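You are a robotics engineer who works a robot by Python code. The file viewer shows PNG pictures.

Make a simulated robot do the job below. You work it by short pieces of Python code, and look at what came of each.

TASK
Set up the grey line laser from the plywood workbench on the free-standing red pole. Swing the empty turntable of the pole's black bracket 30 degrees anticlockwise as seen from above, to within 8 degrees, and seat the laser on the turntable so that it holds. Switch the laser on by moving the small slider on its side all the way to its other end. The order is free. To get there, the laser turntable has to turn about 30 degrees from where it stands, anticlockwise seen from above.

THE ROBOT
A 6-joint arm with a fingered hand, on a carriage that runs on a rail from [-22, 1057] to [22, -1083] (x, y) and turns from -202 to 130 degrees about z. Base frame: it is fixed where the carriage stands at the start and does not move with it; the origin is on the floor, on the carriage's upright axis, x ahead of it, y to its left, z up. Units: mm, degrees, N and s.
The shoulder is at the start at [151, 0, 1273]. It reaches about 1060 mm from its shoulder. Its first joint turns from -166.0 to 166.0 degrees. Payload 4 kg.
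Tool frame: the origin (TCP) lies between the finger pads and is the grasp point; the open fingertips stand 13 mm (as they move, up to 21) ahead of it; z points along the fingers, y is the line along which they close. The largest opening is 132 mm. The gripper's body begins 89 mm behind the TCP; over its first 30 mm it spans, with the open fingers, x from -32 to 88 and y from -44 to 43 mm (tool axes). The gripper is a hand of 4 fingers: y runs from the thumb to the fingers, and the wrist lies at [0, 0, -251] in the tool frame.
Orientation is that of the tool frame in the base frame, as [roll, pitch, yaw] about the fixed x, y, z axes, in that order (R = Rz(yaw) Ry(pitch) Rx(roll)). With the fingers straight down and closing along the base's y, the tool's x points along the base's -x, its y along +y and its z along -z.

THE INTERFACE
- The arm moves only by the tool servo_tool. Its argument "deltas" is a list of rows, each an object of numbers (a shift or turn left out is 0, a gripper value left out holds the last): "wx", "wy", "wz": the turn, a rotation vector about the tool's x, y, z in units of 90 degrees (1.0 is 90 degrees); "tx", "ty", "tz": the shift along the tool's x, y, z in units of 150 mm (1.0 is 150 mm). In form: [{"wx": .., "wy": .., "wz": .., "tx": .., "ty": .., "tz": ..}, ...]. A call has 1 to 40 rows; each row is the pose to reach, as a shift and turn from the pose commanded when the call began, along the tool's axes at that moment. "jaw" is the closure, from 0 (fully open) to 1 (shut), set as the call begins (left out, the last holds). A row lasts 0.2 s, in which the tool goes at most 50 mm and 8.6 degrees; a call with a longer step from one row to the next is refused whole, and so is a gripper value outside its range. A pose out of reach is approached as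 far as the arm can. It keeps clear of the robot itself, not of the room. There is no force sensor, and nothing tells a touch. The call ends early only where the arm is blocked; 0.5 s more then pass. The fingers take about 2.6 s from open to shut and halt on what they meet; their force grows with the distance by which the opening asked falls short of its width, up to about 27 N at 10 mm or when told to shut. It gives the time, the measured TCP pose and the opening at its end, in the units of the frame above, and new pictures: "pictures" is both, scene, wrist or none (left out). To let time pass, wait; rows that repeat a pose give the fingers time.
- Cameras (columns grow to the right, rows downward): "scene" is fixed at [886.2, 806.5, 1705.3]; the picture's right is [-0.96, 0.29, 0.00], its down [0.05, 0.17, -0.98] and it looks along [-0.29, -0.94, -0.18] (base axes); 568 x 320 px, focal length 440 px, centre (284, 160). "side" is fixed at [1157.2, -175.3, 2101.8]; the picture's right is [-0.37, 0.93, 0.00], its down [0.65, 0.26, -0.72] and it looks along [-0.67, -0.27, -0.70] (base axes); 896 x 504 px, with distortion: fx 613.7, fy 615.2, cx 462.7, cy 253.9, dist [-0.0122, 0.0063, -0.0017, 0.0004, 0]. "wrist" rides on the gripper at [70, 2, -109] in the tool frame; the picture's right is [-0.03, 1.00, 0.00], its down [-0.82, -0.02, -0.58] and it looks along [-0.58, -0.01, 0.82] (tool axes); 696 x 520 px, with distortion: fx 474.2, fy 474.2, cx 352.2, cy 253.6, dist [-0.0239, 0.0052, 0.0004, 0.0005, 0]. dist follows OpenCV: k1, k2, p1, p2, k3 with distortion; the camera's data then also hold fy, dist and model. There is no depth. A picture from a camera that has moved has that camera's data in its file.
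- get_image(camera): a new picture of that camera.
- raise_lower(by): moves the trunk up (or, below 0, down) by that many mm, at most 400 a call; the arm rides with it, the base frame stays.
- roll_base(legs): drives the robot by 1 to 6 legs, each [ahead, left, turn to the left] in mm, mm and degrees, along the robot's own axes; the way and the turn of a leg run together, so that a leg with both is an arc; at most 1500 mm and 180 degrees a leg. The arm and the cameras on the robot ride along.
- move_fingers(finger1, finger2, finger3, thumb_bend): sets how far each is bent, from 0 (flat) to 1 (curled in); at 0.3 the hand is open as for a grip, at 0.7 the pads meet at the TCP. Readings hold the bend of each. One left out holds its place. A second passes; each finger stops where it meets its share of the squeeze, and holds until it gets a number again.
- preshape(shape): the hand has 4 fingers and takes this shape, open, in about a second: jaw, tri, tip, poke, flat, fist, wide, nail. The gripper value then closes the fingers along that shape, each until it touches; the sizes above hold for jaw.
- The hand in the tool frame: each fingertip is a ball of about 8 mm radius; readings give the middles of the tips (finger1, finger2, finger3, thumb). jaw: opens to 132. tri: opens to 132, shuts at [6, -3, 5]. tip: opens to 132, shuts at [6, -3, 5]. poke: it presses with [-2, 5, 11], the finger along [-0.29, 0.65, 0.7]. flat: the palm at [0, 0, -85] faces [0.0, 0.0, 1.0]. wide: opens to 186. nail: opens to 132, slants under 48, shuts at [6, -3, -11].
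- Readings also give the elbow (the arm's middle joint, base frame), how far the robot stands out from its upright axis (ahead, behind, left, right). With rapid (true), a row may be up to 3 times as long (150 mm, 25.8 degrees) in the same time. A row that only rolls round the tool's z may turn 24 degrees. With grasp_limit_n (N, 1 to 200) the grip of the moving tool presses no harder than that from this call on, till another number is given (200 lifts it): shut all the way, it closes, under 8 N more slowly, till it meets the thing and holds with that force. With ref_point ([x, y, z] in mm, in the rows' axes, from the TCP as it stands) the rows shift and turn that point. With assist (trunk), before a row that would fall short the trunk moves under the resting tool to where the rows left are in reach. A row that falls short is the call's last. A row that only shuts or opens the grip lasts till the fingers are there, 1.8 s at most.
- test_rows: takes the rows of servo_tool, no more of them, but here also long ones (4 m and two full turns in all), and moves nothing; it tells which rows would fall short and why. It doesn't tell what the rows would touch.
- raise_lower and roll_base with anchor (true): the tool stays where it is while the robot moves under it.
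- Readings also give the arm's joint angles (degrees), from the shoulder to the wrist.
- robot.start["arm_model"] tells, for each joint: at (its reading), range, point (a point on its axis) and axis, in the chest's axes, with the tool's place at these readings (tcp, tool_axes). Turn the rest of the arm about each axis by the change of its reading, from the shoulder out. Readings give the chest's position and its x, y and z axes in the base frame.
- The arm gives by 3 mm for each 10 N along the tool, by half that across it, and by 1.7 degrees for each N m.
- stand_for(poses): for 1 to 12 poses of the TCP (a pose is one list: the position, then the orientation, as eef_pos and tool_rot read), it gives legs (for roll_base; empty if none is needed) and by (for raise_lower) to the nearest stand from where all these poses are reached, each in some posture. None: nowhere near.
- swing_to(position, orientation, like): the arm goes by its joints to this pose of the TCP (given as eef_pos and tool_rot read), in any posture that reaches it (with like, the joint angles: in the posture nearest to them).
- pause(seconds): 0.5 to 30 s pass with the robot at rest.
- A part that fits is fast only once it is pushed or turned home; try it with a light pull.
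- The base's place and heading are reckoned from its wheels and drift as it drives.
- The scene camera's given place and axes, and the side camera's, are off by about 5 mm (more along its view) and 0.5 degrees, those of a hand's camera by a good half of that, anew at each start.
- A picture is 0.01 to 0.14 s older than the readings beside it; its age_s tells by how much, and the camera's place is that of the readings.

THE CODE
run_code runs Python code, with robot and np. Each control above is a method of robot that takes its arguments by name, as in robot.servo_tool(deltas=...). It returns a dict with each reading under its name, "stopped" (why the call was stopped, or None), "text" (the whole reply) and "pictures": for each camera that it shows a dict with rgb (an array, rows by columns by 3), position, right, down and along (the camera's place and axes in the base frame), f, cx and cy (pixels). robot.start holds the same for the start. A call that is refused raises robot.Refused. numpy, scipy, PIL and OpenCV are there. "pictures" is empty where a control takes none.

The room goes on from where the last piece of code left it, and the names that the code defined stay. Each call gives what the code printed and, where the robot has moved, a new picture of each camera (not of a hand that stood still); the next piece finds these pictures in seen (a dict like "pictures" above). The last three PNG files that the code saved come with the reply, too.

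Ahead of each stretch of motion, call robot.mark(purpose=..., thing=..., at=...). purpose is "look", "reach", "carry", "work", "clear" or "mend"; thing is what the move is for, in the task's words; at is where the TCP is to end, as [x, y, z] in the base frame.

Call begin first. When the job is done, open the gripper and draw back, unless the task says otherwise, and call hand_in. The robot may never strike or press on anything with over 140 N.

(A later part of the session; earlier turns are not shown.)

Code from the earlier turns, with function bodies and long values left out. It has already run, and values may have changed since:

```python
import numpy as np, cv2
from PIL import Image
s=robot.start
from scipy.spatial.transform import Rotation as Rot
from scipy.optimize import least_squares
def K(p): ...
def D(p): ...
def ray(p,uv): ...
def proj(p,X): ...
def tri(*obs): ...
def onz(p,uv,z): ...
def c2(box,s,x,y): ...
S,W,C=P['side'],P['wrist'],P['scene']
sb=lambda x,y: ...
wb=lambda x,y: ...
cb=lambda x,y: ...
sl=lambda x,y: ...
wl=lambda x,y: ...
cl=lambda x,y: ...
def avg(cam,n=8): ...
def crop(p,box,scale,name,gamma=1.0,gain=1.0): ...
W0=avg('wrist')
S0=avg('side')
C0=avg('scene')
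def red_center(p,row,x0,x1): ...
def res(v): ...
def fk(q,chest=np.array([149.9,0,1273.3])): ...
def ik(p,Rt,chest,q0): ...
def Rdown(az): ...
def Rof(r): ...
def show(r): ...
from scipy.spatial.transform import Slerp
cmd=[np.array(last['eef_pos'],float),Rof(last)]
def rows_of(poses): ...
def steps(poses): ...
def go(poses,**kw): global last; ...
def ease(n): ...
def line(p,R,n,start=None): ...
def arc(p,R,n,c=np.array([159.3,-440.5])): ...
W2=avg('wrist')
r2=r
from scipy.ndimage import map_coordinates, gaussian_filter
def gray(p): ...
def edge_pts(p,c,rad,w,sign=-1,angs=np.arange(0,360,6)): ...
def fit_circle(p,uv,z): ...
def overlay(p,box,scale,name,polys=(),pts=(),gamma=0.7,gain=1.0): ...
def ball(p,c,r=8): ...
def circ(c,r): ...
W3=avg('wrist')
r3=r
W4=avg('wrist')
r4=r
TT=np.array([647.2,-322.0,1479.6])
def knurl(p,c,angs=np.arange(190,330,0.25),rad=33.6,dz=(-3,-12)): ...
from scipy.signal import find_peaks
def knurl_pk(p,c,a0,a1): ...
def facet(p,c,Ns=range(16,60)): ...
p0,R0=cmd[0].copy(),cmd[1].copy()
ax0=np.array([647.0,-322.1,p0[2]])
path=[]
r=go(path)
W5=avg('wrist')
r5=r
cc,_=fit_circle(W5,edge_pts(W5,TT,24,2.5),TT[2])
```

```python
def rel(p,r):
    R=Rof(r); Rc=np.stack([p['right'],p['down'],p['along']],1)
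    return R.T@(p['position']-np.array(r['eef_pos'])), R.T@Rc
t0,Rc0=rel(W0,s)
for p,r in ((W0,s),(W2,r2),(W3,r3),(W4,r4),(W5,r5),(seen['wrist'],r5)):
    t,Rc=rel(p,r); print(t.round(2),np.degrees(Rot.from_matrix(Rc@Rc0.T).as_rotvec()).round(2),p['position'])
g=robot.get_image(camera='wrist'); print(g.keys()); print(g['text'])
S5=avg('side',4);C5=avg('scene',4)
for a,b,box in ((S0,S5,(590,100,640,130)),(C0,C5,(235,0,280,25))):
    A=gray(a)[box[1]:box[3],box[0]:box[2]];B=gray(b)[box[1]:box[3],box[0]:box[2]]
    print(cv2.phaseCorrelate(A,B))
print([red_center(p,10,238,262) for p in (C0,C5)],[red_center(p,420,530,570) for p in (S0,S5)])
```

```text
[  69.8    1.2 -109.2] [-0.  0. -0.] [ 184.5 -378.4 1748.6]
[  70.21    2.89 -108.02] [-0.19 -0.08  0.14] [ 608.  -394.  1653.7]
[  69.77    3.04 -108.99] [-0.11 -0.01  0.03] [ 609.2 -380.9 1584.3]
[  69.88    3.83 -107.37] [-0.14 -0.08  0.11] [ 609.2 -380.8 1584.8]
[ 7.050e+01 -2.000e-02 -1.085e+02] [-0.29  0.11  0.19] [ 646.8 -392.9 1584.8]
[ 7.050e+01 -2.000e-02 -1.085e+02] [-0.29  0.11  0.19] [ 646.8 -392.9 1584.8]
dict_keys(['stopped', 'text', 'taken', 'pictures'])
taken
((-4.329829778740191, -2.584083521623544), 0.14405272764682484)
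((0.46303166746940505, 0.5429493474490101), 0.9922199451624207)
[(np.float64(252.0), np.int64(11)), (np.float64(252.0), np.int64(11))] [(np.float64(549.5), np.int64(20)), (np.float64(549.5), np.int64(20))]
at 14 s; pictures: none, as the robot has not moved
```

```python
rr_=[rel(p,r) for p,r in ((W0,s),(W2,r2),(W3,r3),(W4,r4),(W5,r5))]
MT=np.array([70.,2.,-108.6]); MR=Rot.from_matrix([x[1] for x in rr_]).mean().as_matrix()
def fix(p,r):
    p=dict(p); R=Rof(r); p['position']=np.array(r['eef_pos'])+R@MT; Rc=R@MR
    p['right'],p['down'],p['along']=Rc.T; return p
for p,r in ((W2,r2),(W3,r3),(W4,r4),(W5,r5)):
    q=fix(p,r); uv=edge_pts(q,TT,24,2.5); print([fit_circle(q,uv,z)[0].tolist() for z in (1479,1481)])
def bez(P,R1,n,rot=(0,1)):
    P=[cmd[0].copy()]+[np.array(x,float) for x in P]; t=np.linspace(0,1,400)[:,None]
    from math import comb
    m=len(P)-1; B=sum(comb(m,i)*(1-t)**(m-i)*t**i*P[i] for i in range(m+1))
    L=np.r_[0,np.cumsum(np.linalg.norm(np.diff(B,axis=0),axis=1))]; L/=L[-1]
    sl_=Slerp([0,1],Rot.from_matrix([cmd[1],R1])); out=[]
    for u in ease(n):
        v=np.clip((u-rot[0])/(rot[1]-rot[0]),0,1); v=0.5*v+0.5*v*v*(3-2*v)
        out.append((np.array([np.interp(u,L,B[:,k]) for k in range(3)]),sl_(v).as_matrix()))
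    return out
robot.mark(purpose='clear',thing='turntable of the black bracket',at=[647,-360,1485])
r=go([(cmd[0].copy(),cmd[1])],jaw=0.1)
robot.mark(purpose='reach',thing='grey line laser',at=[690,-700,1085])
path=bez([(647,-560,1520),(670,-700,1300),(690,-700,1085)],Rdown(180),24,rot=(0.08,1)); print(steps(path))
r=go(path); r6=r
W6=fix(avg('wrist'),r6)
crop(W6,(220,150,480,400),4,'a.png',0.7)
```

```text
[[648.07, -321.96, 24.4], [647.62, -322.78, 24.12]]
[[648.05, -322.61, 24.17], [647.33, -323.74, 23.71]]
[[649.14, -322.04, 24.51], [648.42, -323.16, 24.05]]
[[648.14, -321.45, 24.42], [648.08, -322.79, 23.96]]
{'stopped': None, 'clock': 16.4, 'eef_pos': [645.7, -325.5, 1475.2], 'tool_rot': [180.0, -0.1, -89.7], 'opening': 119.3, 'joint angles': [-13.2, 11.8, 0.0, 77.1, -0.2, 91.3, -166.7], 'fingertips': [[17.8, 68.3, 6.6], [-17.2, 68.7, 5.8], [-18.1, -67.9, 4.9], [17.4, -68.1, 5.4]], 'bend': [0.34, 0.34, 0.34, 0.34], 'robot x, y, heading': [6.5, -441.9, 0.4], 'chest position': [159.1, -441.0, 1272.5]}
(np.float64(40.89407291462972), np.float64(8.01556594084122))
{'stopped': None, 'clock': 21.5, 'eef_pos': [689.5, -700.8, 1085.4], 'tool_rot': [-180.0, -0.2, 179.9], 'opening': 119.4, 'joint angles': [26.5, 39.1, 0.0, 96.4, -0.1, 44.7, -116.1], 'fingertips': [[17.8, 68.3, 6.6], [-17.2, 68.7, 5.8], [-17.8, -67.9, 6.2], [17.4, -68.1, 5.4]], 'bend': [0.34, 0.34, 0.34, 0.34], 'robot x, y, heading': [6.5, -441.9, 0.4], 'chest position': [159.1, -441.0, 1272.5]}
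at 22 s; pictures: scene, wrist, side, a.png
```

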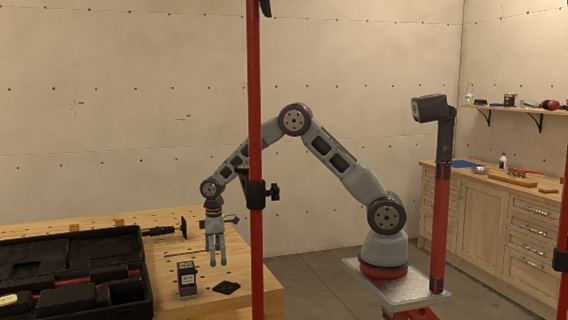

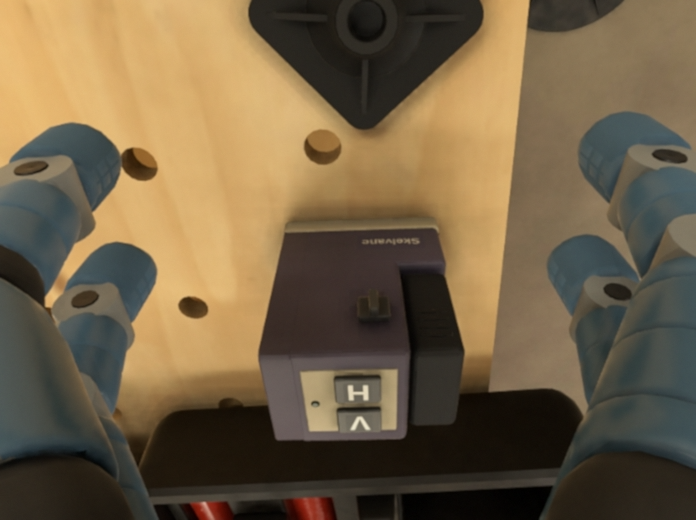

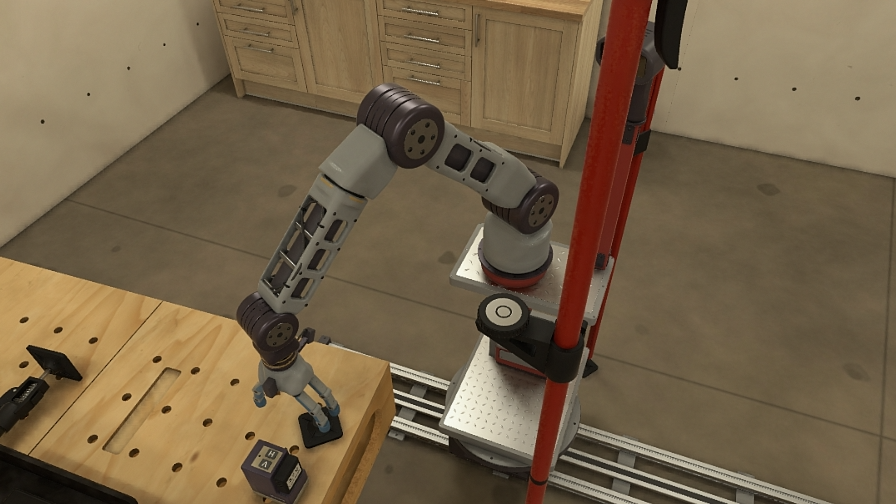

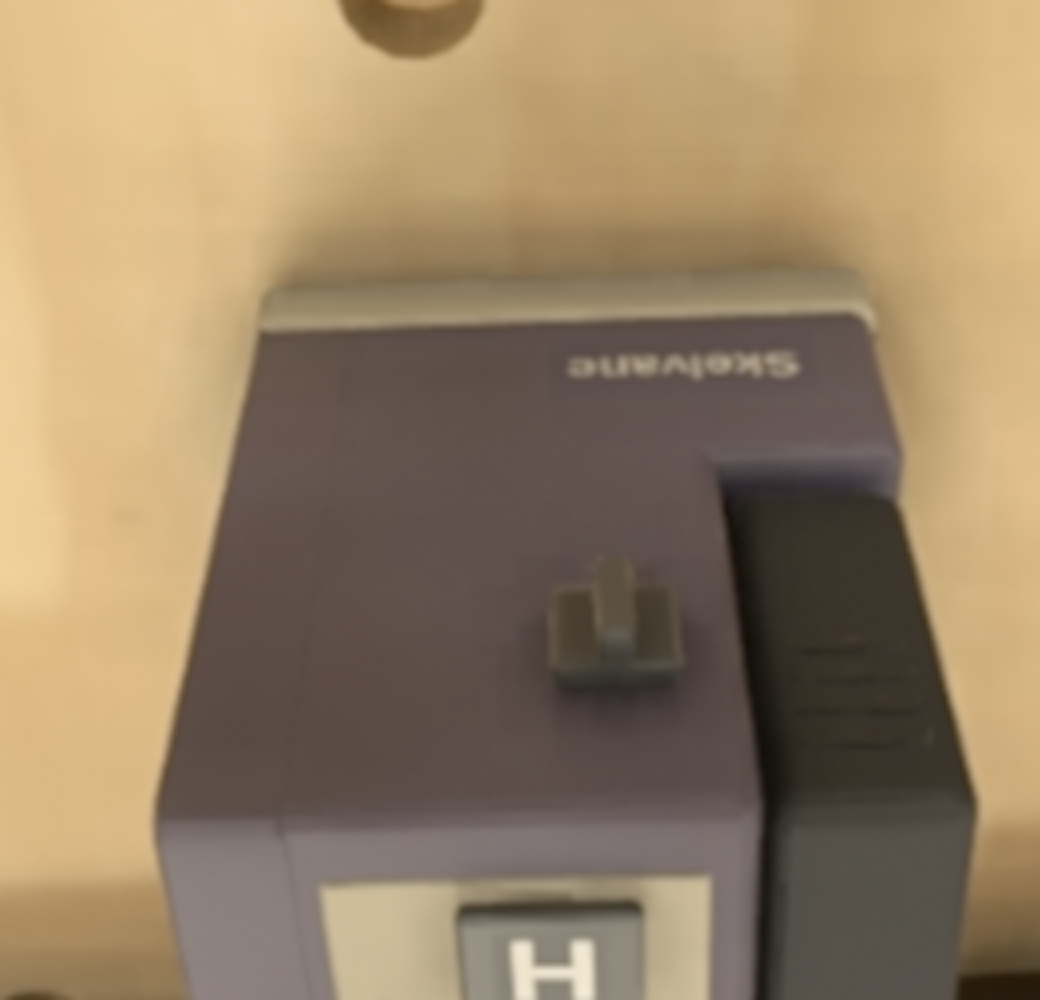

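```python
W6=fix(avg('wrist',24),r6)
a=W6['rgb'][270:350,320:420]; a=cv2.resize(a,None,fx=12,fy=12,interpolation=cv2.INTER_CUBIC)
lo,hi=np.percentile(a,0.5),np.percentile(a,99.9); Image.fromarray(np.clip((a-lo)/(hi-lo)*255,0,255).astype(np.uint8)).save('a.png')
crop(W6,(245,205,475,450),4,'b.png',0.6)
S6=avg('side',12); C6=avg('scene',12)
crop(C6,(165,250,215,305),18,'c.png',0.6)
```

```text
at 22 s; pictures: a.png, b.png, c.png
```

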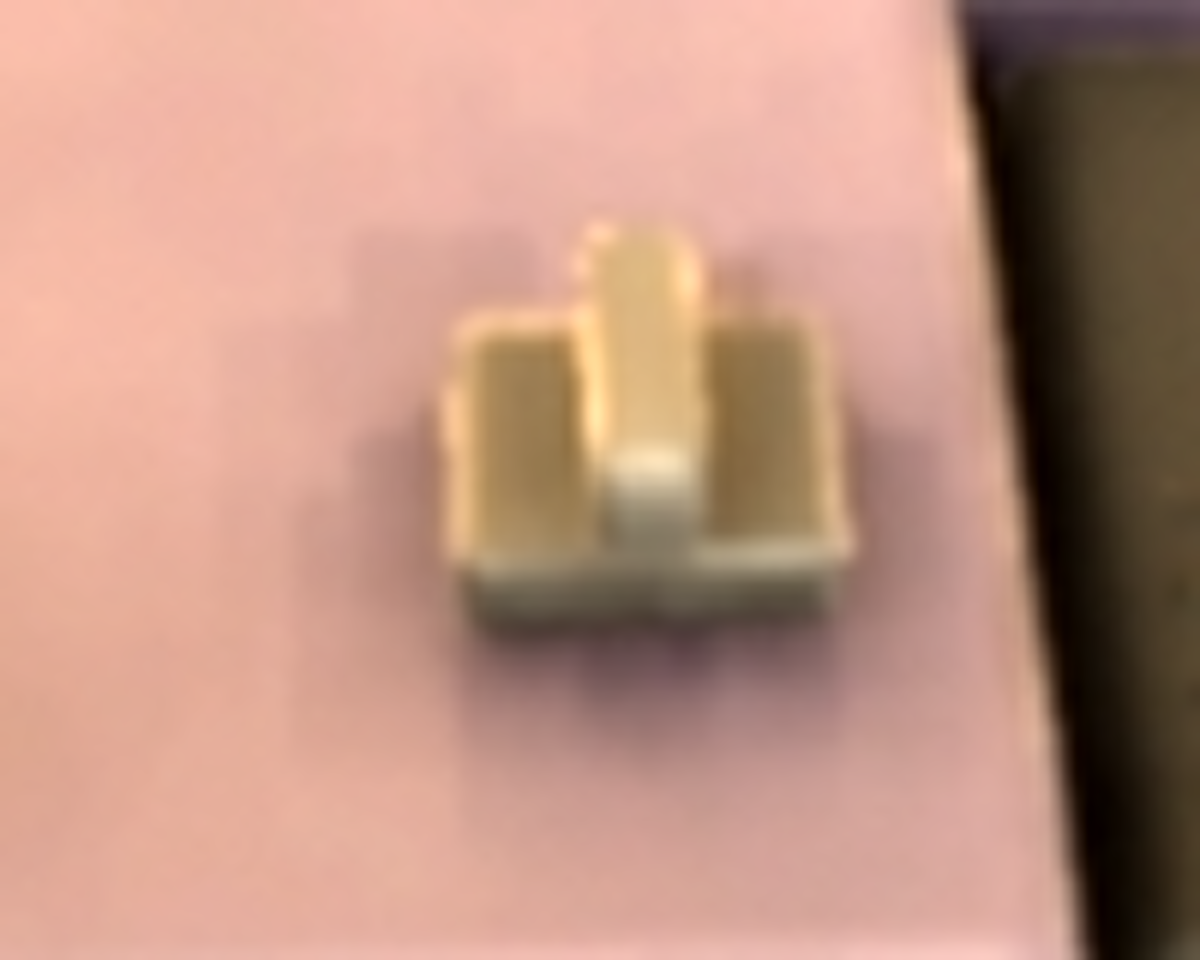

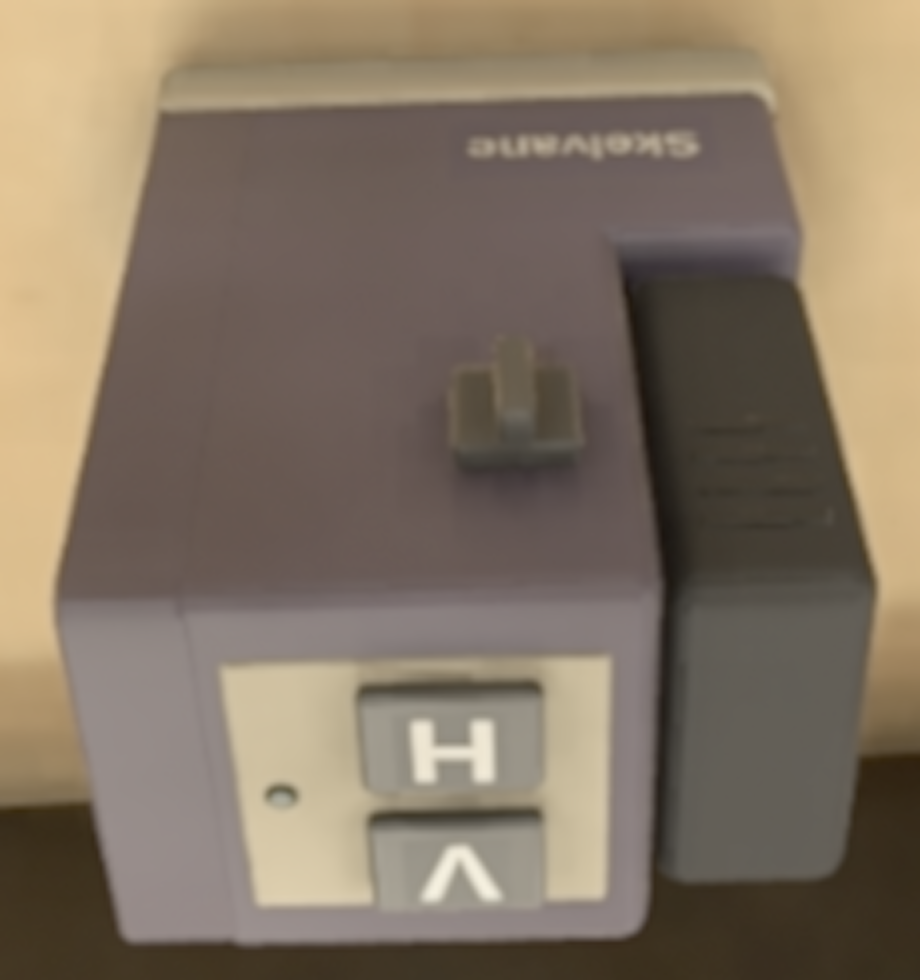

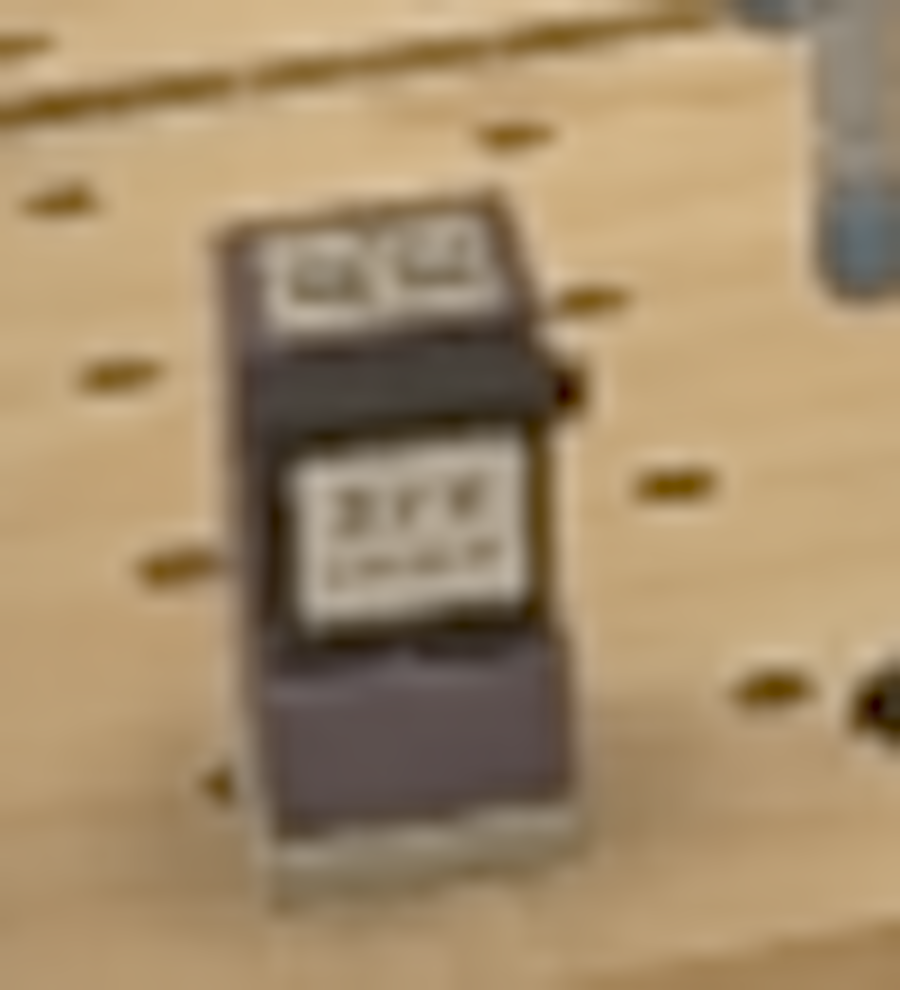

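```python
w6=lambda x,y:(W6,c2((245,205),4,x,y)); w6a=lambda x,y:(W6,c2((320,270),12,x,y)); c6=lambda x,y:(C6,c2((165,250),18,x,y))
print('H',tri(w6(453,750),sl(362,519)),tri(w6(453,750),sl(362,519),c6(432,262)))
print('LED',tri(w6(281,796),sl(277,531)))
for n,a,b in [('panel -x-y',w6(220,665),sl(305,458)),('panel -x+y',w6(611,656),sl(440,505)),('panel +x-y',w6(255,906),sl(217,597)),('panel +x+y',w6(607,899),sl(354,651))]: print(n,tri(a,b))
print('hole',tri((W6,(322.5,146.8)),sl(520,485)),tri((W6,(192.8,307)),(S,(223,482.5))),tri((W6,(139,163.3)),sl(210,390)))
crop(S6,(235,430,315,504),14,'a.png',0.6)
```

```text
H (array([ 781.8, -700.8, 1065. ]), [[-0.1, 0.0], [0.0, 0.0]]) (array([ 783.1, -700.8, 1062. ]), [[-0.1, -3.9], [-0.0, 1.4], [0.2, -0.8]])
LED (array([ 792.1, -720.1, 1062.8]), [[-0.8, 0.4], [0.2, 0.1]])
panel -x-y (array([ 771.8, -725.4, 1062.1]), [[-1.7, 0.9], [0.4, 0.2]])
panel -x+y (array([ 770.1, -684.8, 1063.1]), [[-0.8, 0.5], [0.2, 0.1]])
panel +x-y (array([ 813. , -724.5, 1062. ]), [[-0.1, 0.1], [0.0, 0.0]])
panel +x+y (array([ 812.2, -683.5, 1062.2]), [[0.3, -0.2], [-0.1, 0.0]])
hole (array([ 717. , -717.8,  958.5]), [[-1.4, 0.9], [0.4, 0.1]]) (array([ 828.2, -810.3,  955.1]), [[1.7, -0.6], [-0.5, -0.2]]) (array([ 724.6, -819.7,  955.5]), [[-2.8, 0.8], [0.7, 0.4]])
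at 22 s; pictures: a.png
```

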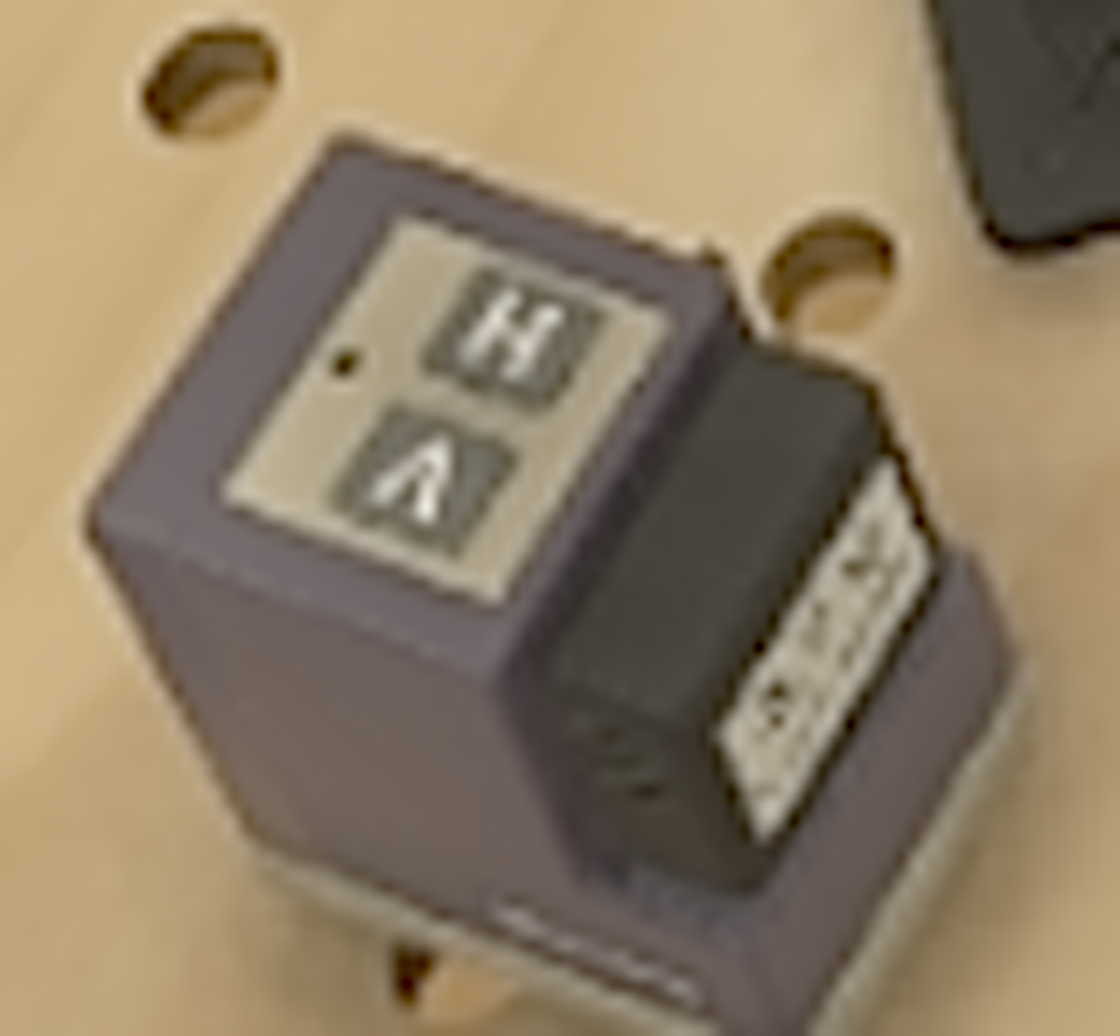

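```python
def onplane(p,uv,P0,n):
    o,d=ray(p,uv); return (o+d*((np.array(P0)-o)@n)/(d@n))
zt=1061.
pc=[onz(*w6(*u),zt) for u in ((220,665),(611,656),(607,899),(255,906))]; print(pc)
yaw=np.mean([np.arctan2(*(pc[3]-pc[0])[1::-1]),np.arctan2(*(pc[2]-pc[1])[1::-1]),np.arctan2(*(pc[1]-pc[0])[1::-1])-np.pi/2,np.arctan2(*(pc[2]-pc[3])[1::-1])-np.pi/2]); print('yaw',np.degrees(yaw))
ex=np.array([np.cos(yaw),np.sin(yaw),0]); ey=np.array([-np.sin(yaw),np.cos(yaw),0]); RL=np.stack([ex,ey,[0,0,1]],1)
O=np.mean(pc,0); L=lambda X:(RL.T@(np.array(X)-O)).round(1)
print('O',O)
for n,u in dict(tfl=(55,605),tfr=(122,942),trl=(660,595),trr=(645,936),bat_l=(876,590),bat_r=(843,876),bat_l0=(680,598),bat_r0=(665,880)).items(): print(n,L(onz(*w6(*u),zt-1)))
for off in (-28.,):
  for n,u in dict(base_f=(165,72),base_r=(762,47),base_top_f=(160,113),base_top_r=(768,95),step_r=(800,233),step_in=(610,240),top_f=(55,595),top_r=(660,582),seam=(182,590)).items(): print(n,L(onplane(*w6(*u),O+off*ex,ex)))
for n,u,off in [('plate top f',(450,565),-31),('plate top r',(850,555),-31),('plate bot f',(455,320),-31),('plate bot r',(825,315),-31),('plate root f',(465,625),-28),('plate root r',(835,615),-28),('ridge top f',(600,462),-37),('ridge top r',(702,460),-37),('ridge bot f',(585,228),-37),('ridge bot r',(698,228),-37)]:
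    print(n,L(onplane(*w6a(*u),O+off*ex,ex)))
```

```text
[array([ 772.6, -724.8, 1061. ]), array([ 772.3, -684.2, 1061. ]), array([ 814.2, -683.5, 1061. ]), array([ 814.4, -724.6, 1061. ])]
yaw 0.48335739598724003
O [ 793.375 -704.275 1061.   ]
tfl [-29.5 -36.6  -1. ]
tfr [ 29.  -37.4  -1. ]
trl [-28.8  25.2  -1. ]
trr [30.  25.4 -1. ]
bat_l [-28.7  47.1  -1. ]
bat_r [19. 48. -1.]
bat_l0 [-28.2  27.2  -1. ]
bat_r0 [19.1 27.4 -1. ]
base_f [ -28.   -37.7 -107.9]
base_r [ -28.    51.1 -109.8]
base_top_f [-28.  -37.1 -96.6]
base_top_r [-28.   50.  -96.4]
step_r [-28.   49.3 -63.1]
step_in [-28.   24.9 -62.8]
top_f [-28.  -37.2  -3.8]
top_r [-28.   25.4  -3.5]
seam [-28. -24.  -4.]
plate top f [-31.    4.  -21.3]
plate top r [-31.   18.7 -21.2]
plate bot f [-31.    4.3 -35.1]
plate bot r [-31.   18.6 -34.8]
plate root f [-28.    4.5 -21.3]
plate root r [-28.   18.1 -21.3]
ridge top f [-37.    9.6 -20. ]
ridge top r [-37.   13.2 -19.9]
ridge bot f [-37.    9.4 -33.2]
ridge bot r [-37.   13.6 -33. ]
at 22 s; pictures: none, as the robot has not moved
```

```python
robot.mark(purpose='reach',thing='slider on the laser',at=[771,-708.5,1038])
path=bez([(730,-706,1080),(760,-708,1048)],Rdown(180.5),7); print(steps(path))
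r=go(path); r7=r
W7=fix(avg('wrist',12),r7)
crop(W7,(170,60,570,440),3,'a.png',0.6)
```

```text
(np.float64(18.06950474448526), np.float64(0.1376983024723758))
{'stopped': None, 'clock': 23.3, 'eef_pos': [758.8, -710.1, 1048.8], 'tool_rot': [179.9, -0.2, -179.5], 'opening': 119.4, 'joint angles': [24.5, 49.5, 0.0, 81.7, -0.1, 49.0, -114.4], 'fingertips': [[17.8, 68.3, 6.6], [-17.2, 68.7, 5.8], [-17.8, -67.9, 6.2], [17.4, -68.1, 5.4]], 'bend': [0.34, 0.34, 0.34, 0.34], 'robot x, y, heading': [6.5, -441.9, 0.4], 'chest position': [159.1, -441.0, 1272.5]}
at 23 s; pictures: scene, wrist, side, a.png
```

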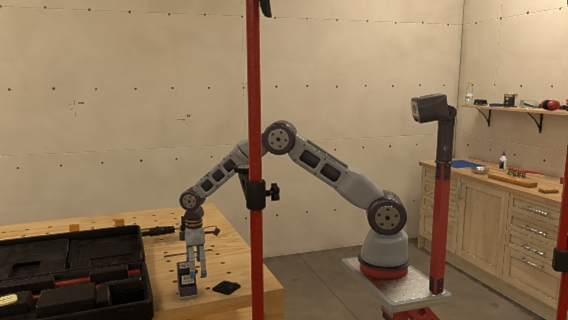

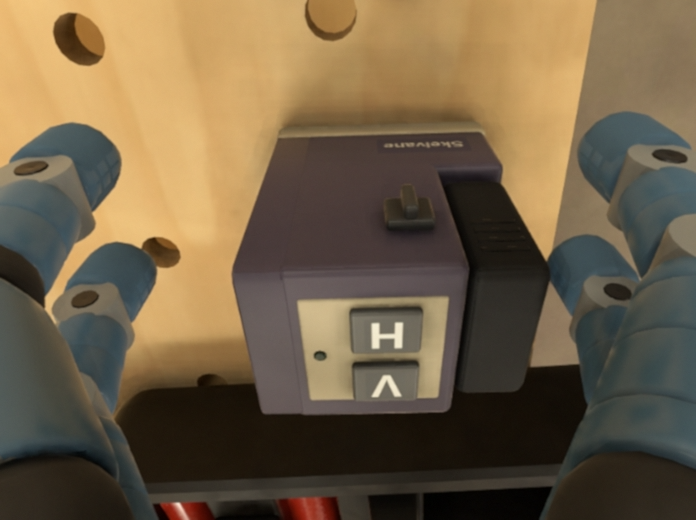

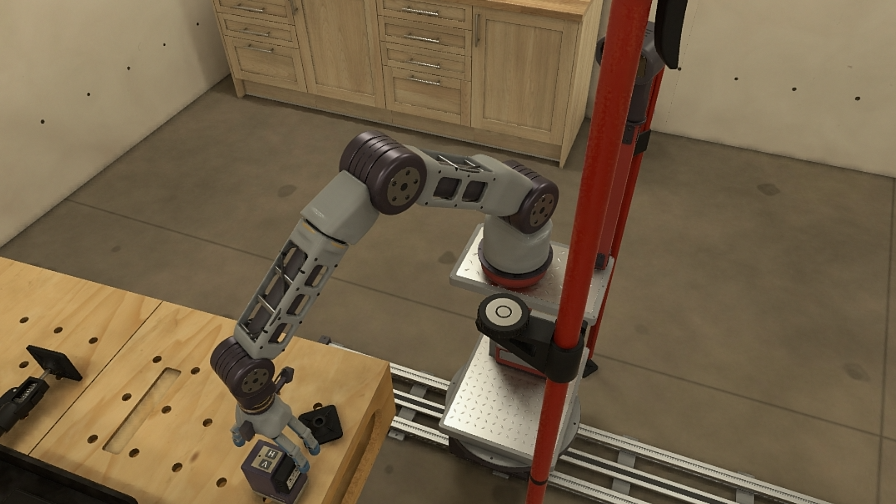

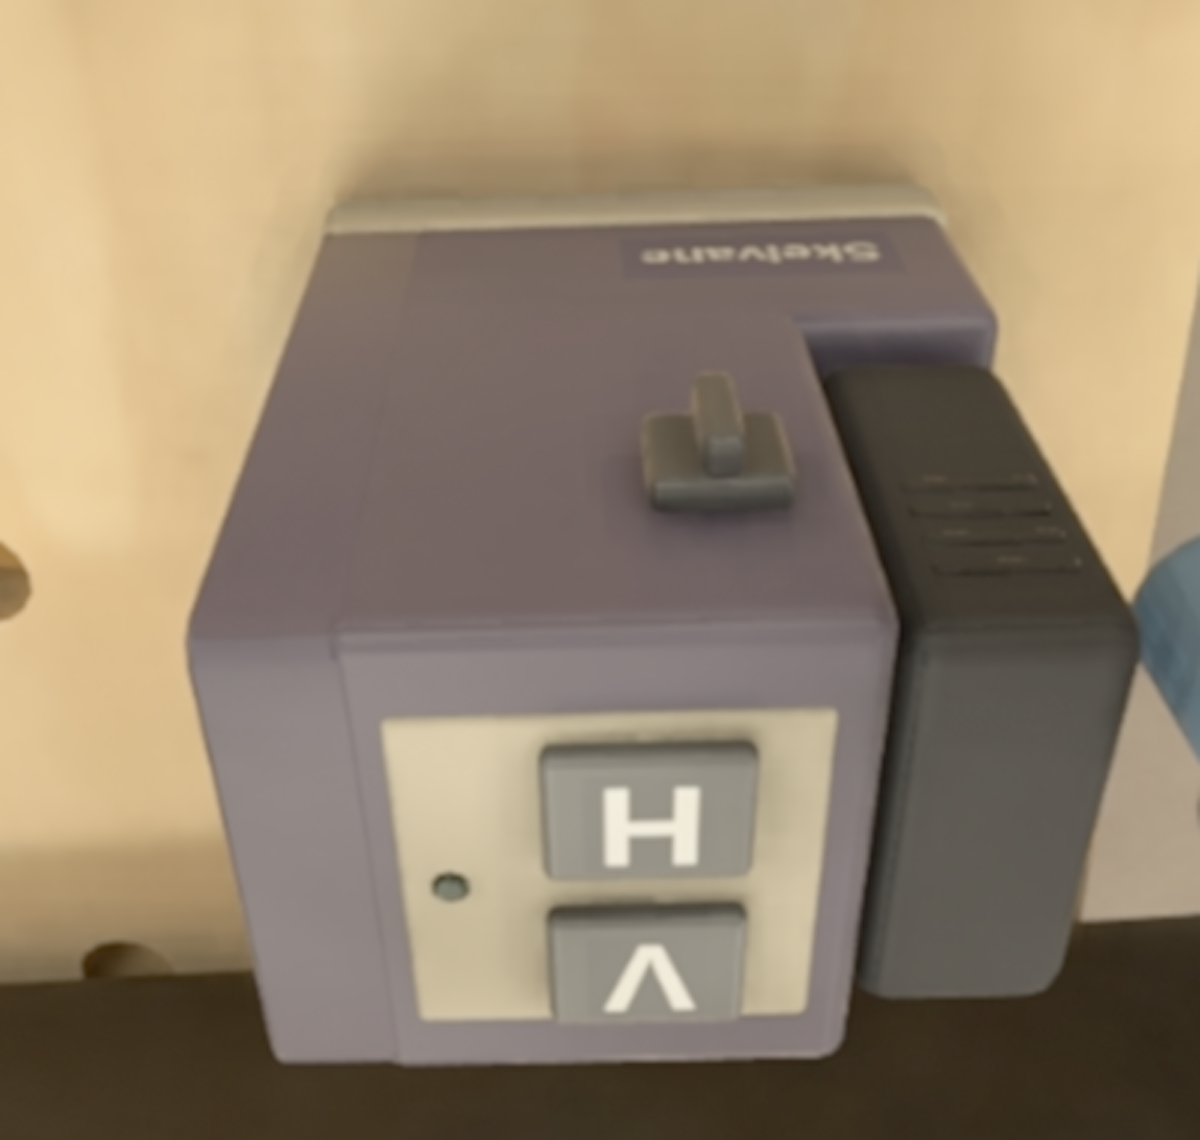

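```python
w7=lambda x,y:c2((170,60),3,x,y); u6=lambda x,y:c2((245,205),4,x,y); u6a=lambda x,y:c2((320,270),12,x,y); us=lambda x,y:c2((235,430),14,x,y); uc=lambda x,y:c2((165,250),18,x,y)
def blob(p,uv,rad,dark=True):
    g=gray(p); x,y=int(round(uv[0])),int(round(uv[1])); a=g[y-rad:y+rad+1,x-rad:x+rad+1]
    return a
cams={'W6':W6,'W7':W7,'S':S6,'C':C6}
OB={'p1':{'W6':u6(220,665),'W7':w7(381,719),'S':us(398,215)},
'p2':{'W6':u6(611,656),'W7':w7(837,709),'S':us(672,318)},
'p3':{'W6':u6(607,899),'W7':w7(805,1012),'S':us(498,603)},
'p4':{'W6':u6(255,906),'W7':w7(420,1020),'S':us(220,497)},
'H':{'W6':u6(453,751),'W7':w7(651,828),'S':us(514,334),'C':uc(432,262)},
'LED':{'W6':u6(281,795),'W7':w7(450,886),'S':us(346,363)},
'ridge_top':{'W6':u6a(650,460),'W7':w7(724,440)},
'ridge_bot':{'W6':u6a(640,228),'W7':w7(712,373)},
'plate_tf':{'W6':u6a(452,562),'W7':w7(647,487)},
'plate_tr':{'W6':u6a(848,552),'W7':w7(795,480)},
'plate_bf':{'W6':u6a(458,322),'W7':w7(643,417)},
'root_f':{'W6':u6a(468,625),'W7':w7(653,510)},
'root_r':{'W6':u6a(832,615),'W7':w7(790,506)},
'step':{'W6':u6(610,240),'W7':w7(797,320)},
'logo':{'W6':u6(583,146),'W7':w7(760,253)},
'base_f':{'W6':u6(160,113),'W7':w7(326,235)},
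'seam':{'W6':u6(183,612),'W7':w7(338,655)},
'seam2':{'W6':u6(237,944),'W7':w7(401,1063)},
'bat_rl':{'W6':u6(868,585),'W7':w7(1130,632)},
'bat_rr':{'W6':u6(836,872),'W7':w7(1052,987)},
'h1':{'W6':(322.5,146.8),'W7':(330.5,15.5),'S':us(828,275),'C':uc(773,690)},
'h2':{'W6':(139,163.3),'W7':(79,38.3),'S':us(210,84),'C':uc(675,485)},
'h3':{'W6':(192.8,307),'W7':(160.5,251.5),'S':(222.5,481.8),'C':uc(178,567)}}
def pert(p,v):
    q=dict(p); R=Rot.from_rotvec(np.radians(v[3:])).as_matrix(); q['position']=p['position']+v[:3]
    for k in ('right','down','along'): q[k]=R@p[k]
    return q
def bundle(cams,OB,sig):
    cn=list(cams); pn=list(OB); X0=np.array([tri(*[(cams[c],u) for c,u in OB[n].items()])[0] for n in pn])
    def f(v):
        cs={c:pert(cams[c],v[6*i:6*i+6]) for i,c in enumerate(cn)}; X=v[6*len(cn):].reshape(-1,3); out=[]
        for i,c in enumerate(cn): out+=list(v[6*i:6*i+3]/sig[c][0])+list(v[6*i+3:6*i+6]/sig[c][1])
        for j,n in enumerate(pn):
            for c,u in OB[n].items(): out+=list((proj(cs[c],X[j])[0]-u)/0.4)
        return out
    r=least_squares(f,np.r_[np.zeros(6*len(cn)),X0.ravel()],loss='soft_l1',f_scale=2)
    for i,c in enumerate(cn): print(c,r.x[6*i:6*i+6].round(2))
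    print('rms',np.std(r.fun))
    return {c:pert(cams[c],r.x[6*i:6*i+6]) for i,c in enumerate(cn)},dict(zip(pn,r.x[6*len(cn):].reshape(-1,3)))
cs,X=bundle(cams,OB,{'W6':(0.8,.15),'W7':(0.8,.15),'S':(4,.4),'C':(4,.4)})
O=np.mean([X[k] for k in ('p1','p2','p3','p4')],0); print('O',O)
d=X['p2']-X['p1']+X['p3']-X['p4']; e=X['p4']-X['p1']+X['p3']-X['p2']; print(np.degrees(np.arctan2(d[1],d[0]))-90,np.degrees(np.arctan2(e[1],e[0])))
for k,v in X.items(): print(k,v.round(1),L(v))
```

```text
W6 [-0.07 -0.26 -0.39 -0.02  0.    0.17]
W7 [-0.01  0.36  0.33 -0.03  0.05  0.  ]
S [ 1.56 -1.83  1.12 -0.09 -0.35 -0.76]
C [ 0.48 -0.56  0.38 -0.13 -0.14 -0.15]
rms 0.4733910530575979
O [ 792.60959495 -704.0760433  1061.07152036]
0.7281755343499015 0.8916617395809355
p1 [ 771.8 -724.7 1061.1] [-21.  -20.4   0.1]
p2 [ 771.4 -684.1 1061.1] [-21.   20.1   0. ]
p3 [ 813.3 -683.3 1061.1] [20.8 20.6  0. ]
p4 [ 813.9 -724.2 1061. ] [ 21.1 -20.3  -0.1]
H [ 782.5 -700.6 1064.3] [-10.1   3.6   3.2]
LED [ 792.7 -719.7 1061.7] [ -0.1 -15.6   0.6]
ridge_top [ 754.2 -693.2 1042.9] [-38.3  11.2 -18.2]
ridge_bot [ 753.2 -693.2 1031.1] [-39.3  11.2 -30. ]
plate_tf [ 759.5 -700.2 1042.2] [-33.    4.1 -18.9]
plate_tr [ 758.6 -686.3 1042.9] [-33.9  18.1 -18.1]
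plate_bf [ 758.7 -699.9 1029.8] [-33.9   4.5 -31.2]
root_f [ 761.1 -699.7 1043.8] [-31.5   4.6 -17.3]
root_r [ 760.9 -686.7 1043.8] [-31.6  17.6 -17.3]
step [ 760.  -680.4 1004.5] [-32.4  24.  -56.6]
logo [ 760.4 -682.1  982.9] [-32.   22.3 -78.2]
base_f [ 762.  -740.3  969.9] [-30.9 -36.  -91.1]
seam [ 765.8 -728.1 1059.4] [-27.  -23.8  -1.7]
seam2 [ 820.  -726.7 1061.9] [ 27.2 -22.8   0.8]
bat_rl [ 767.3 -657.1 1055.8] [-24.9  47.2  -5.3]
bat_rr [ 813.9 -656.  1057.7] [21.7 47.9 -3.4]
h1 [ 718.4 -717.4  954. ] [ -74.3  -12.7 -107. ]
h2 [ 724.3 -818.1  955.2] [ -69.2 -113.5 -105.8]
h3 [ 828.  -810.7  955.7] [  34.5 -107.  -105.4]
at 23 s; pictures: none, as the robot has not moved
```

```python
robot.mark(purpose='reach',thing='slider on the laser',at=[769.5,-708,1039])
r=go(line([770.2,-707.2,1038.5],Rdown(180.8),3))
r=robot.move_fingers(finger1=0.52,finger2=0.7,finger3=0.7); show(r); r8=r
W8=fix(avg('wrist',8),r8)
crop(W8,(170,60,620,440),3,'a.png',0.6)
```

```text
{'stopped': None, 'clock': 24.2, 'eef_pos': [770.2, -707.1, 1039.3], 'tool_rot': [179.9, -0.2, -179.1], 'opening': 119.4, 'joint angles': [23.9, 51.4, 0.0, 79.5, -0.1, 49.3, -114.3], 'fingertips': [[17.8, 68.3, 6.6], [-17.2, 68.7, 5.8], [-17.8, -67.9, 6.2], [17.4, -68.1, 5.4]], 'bend': [0.34, 0.34, 0.34, 0.34], 'robot x, y, heading': [6.5, -441.9, 0.4], 'chest position': [159.2, -441.0, 1272.5]}
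{'stopped': None, 'clock': 25.5, 'eef_pos': [769.7, -707.6, 1039.6], 'tool_rot': [179.8, -0.2, -179.1], 'opening': 96.3, 'joint angles': [24.0, 51.4, 0.0, 79.6, 0.0, 49.3, -114.5], 'fingertips': [[17.9, 43.3, 6.9], [-17.8, 52.9, 9.2], [-18.3, -46.1, 8.4], [17.4, -68.1, 5.4]], 'bend': [0.48, 0.43, 0.46, 0.37], 'robot x, y, heading': [6.5, -441.9, 0.4], 'chest position': [159.1, -441.0, 1272.5]}
at 25 s; pictures: scene, wrist, side, a.png
```

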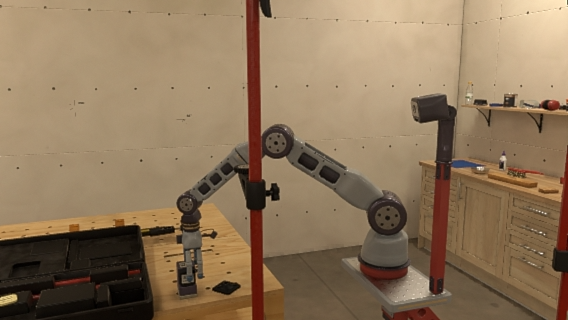

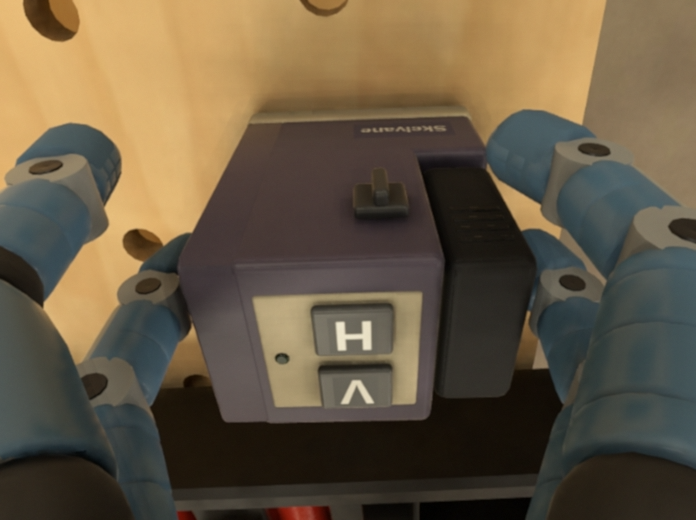

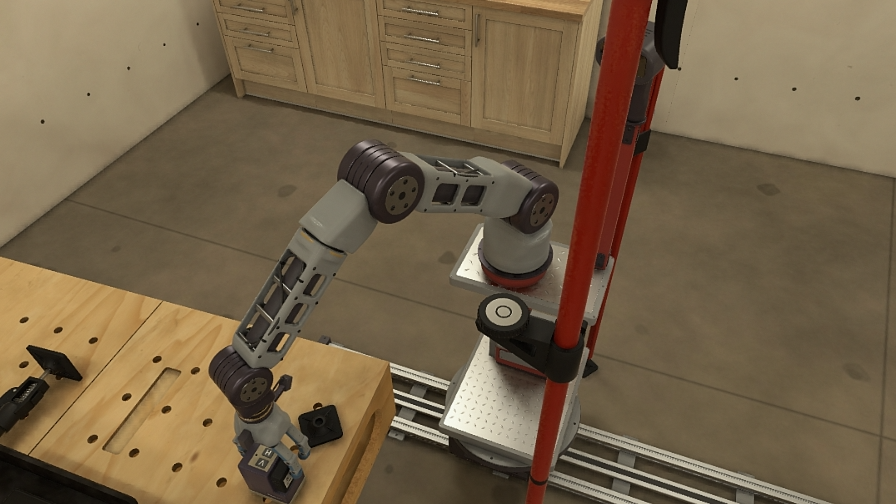

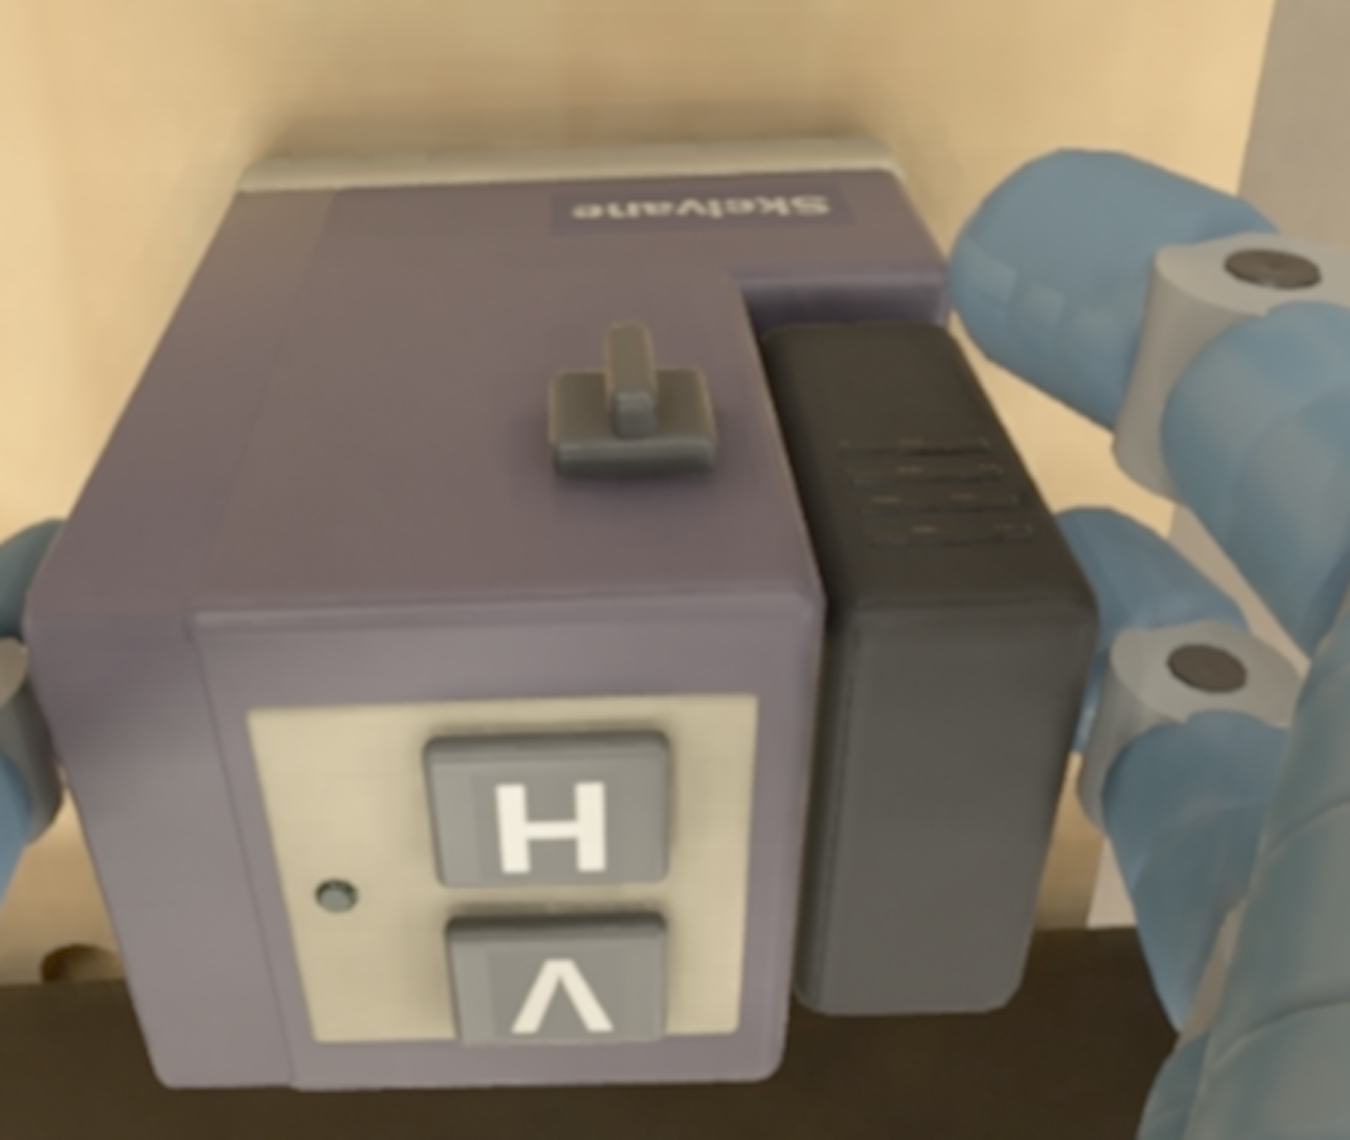

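```python
yaw=np.radians(0.8); RL=Rot.from_euler('z',yaw).as_matrix(); OL=O.copy()
LM={k:RL.T@(v-OL) for k,v in X.items()}
def pnp(p,r,obs,upright=False,guess=None):
    O0,R0=guess or (OL,RL)
    def f(v):
        R=Rot.from_rotvec(v[3:]).as_matrix()@R0
        e=np.concatenate([proj(p,O0+v[:3]+R@LM[k])[0]-u for k,u in obs.items()])
        return np.r_[e,v[3:5]*(500 if upright else 0)]
    s_=least_squares(f,np.zeros(6)); R=Rot.from_rotvec(s_.x[3:]).as_matrix()@R0; Ow=O0+s_.x[:3]
    print('laser O',Ow.round(1),'rot',Rot.from_matrix(R).as_euler('xyz',degrees=True).round(2),'rms',s_.fun.std().round(2))
    return Ow,R
w8=lambda x,y:c2((170,60),3,x,y)
obs={'p1':w8(247,712),'p2':w8(758,695),'p3':w8(738,1031),'p4':w8(314,1041),'H':w8(552,828),'LED':w8(335,895),'ridge_top':w8(633,396),'ridge_bot':w8(628,324),'step':w8(735,275),'logo':w8(701,209),'base_f':w8(237,191),'seam':w8(196,632),'seam2':w8(295,1087)}
O8,R8=pnp(W8,r8,obs)
Rt=Rof(r8); pt=np.array(r8['eef_pos'])
for k in ('ridge_top','ridge_bot','plate_tr','root_r','seam'): print(k,(Rt.T@(O8+R8@LM[k]-pt)).round(1))
print('face',(Rt.T@(O8+R8@np.array([-30,20,-25])-pt)).round(1), 'front',(Rt.T@(O8+R8@np.array([0,-37,-25])-pt)).round(1),'rear',(Rt.T@(O8+R8@np.array([0,47.5,-25])-pt)).round(1))
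ft=np.array(r8['fingertips'])@Rt.T+pt
overlay(W8,(100,60,620,440),2,'a.png',[ball(W8,c) for c in ft]+[ball(W8,pt+Rt@[17.9,y,6]) for y in (24,14)])
```

```text
laser O [ 793.6 -710.7 1061.7] rot [ 0.09 -0.09  1.31] rms 0.4
ridge_top [14.5  7.7 -3.7]
ridge_bot [15.3  7.7  8.1]
plate_tr [10.  14.6 -3.8]
root_r [ 7.7 14.2 -4.7]
seam [  3.1 -27.2 -20.4]
face [ 6.2 16.4  3. ] front [-24.2 -40.4   2.8] rear [-23.6  44.1   2.9]
at 25 s; pictures: a.png
```

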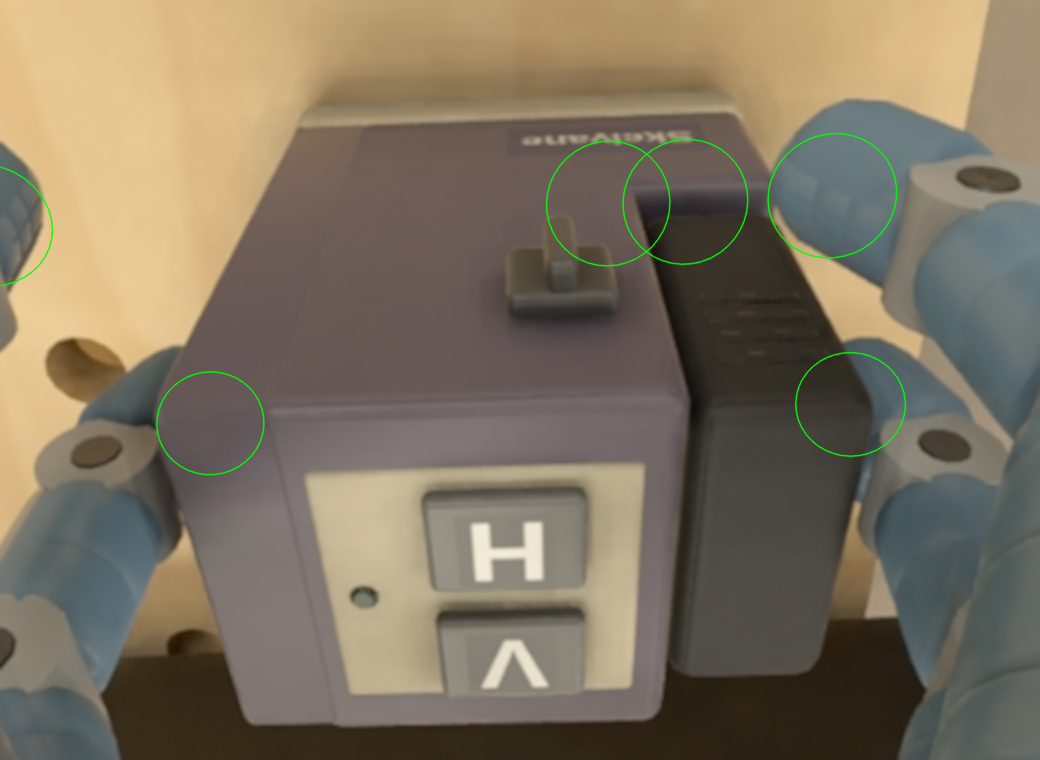

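```python
robot.mark(purpose='work',thing='slider on the laser',at=[769.7,-707.6,1039.6])
r=robot.move_fingers(finger1=0.78); show(r); r9=r
W9=fix(avg('wrist',6),r9)
crop(W9,(170,60,620,440),3,'a.png',0.6)
```

```text
{'stopped': None, 'clock': 26.8, 'eef_pos': [769.7, -707.3, 1039.6], 'tool_rot': [179.8, -0.2, -179.1], 'opening': 58.3, 'joint angles': [24.0, 51.3, 0.0, 79.6, 0.0, 49.2, -114.5], 'fingertips': [[18.4, 4.7, -0.6], [-17.9, 52.8, 9.8], [-18.3, -46.1, 8.4], [17.4, -68.1, 5.4]], 'bend': [0.73, 0.43, 0.46, 0.37], 'robot x, y, heading': [6.5, -441.9, 0.4], 'chest position': [159.1, -441.0, 1272.5]}
at 27 s; pictures: scene, wrist, side, a.png
```

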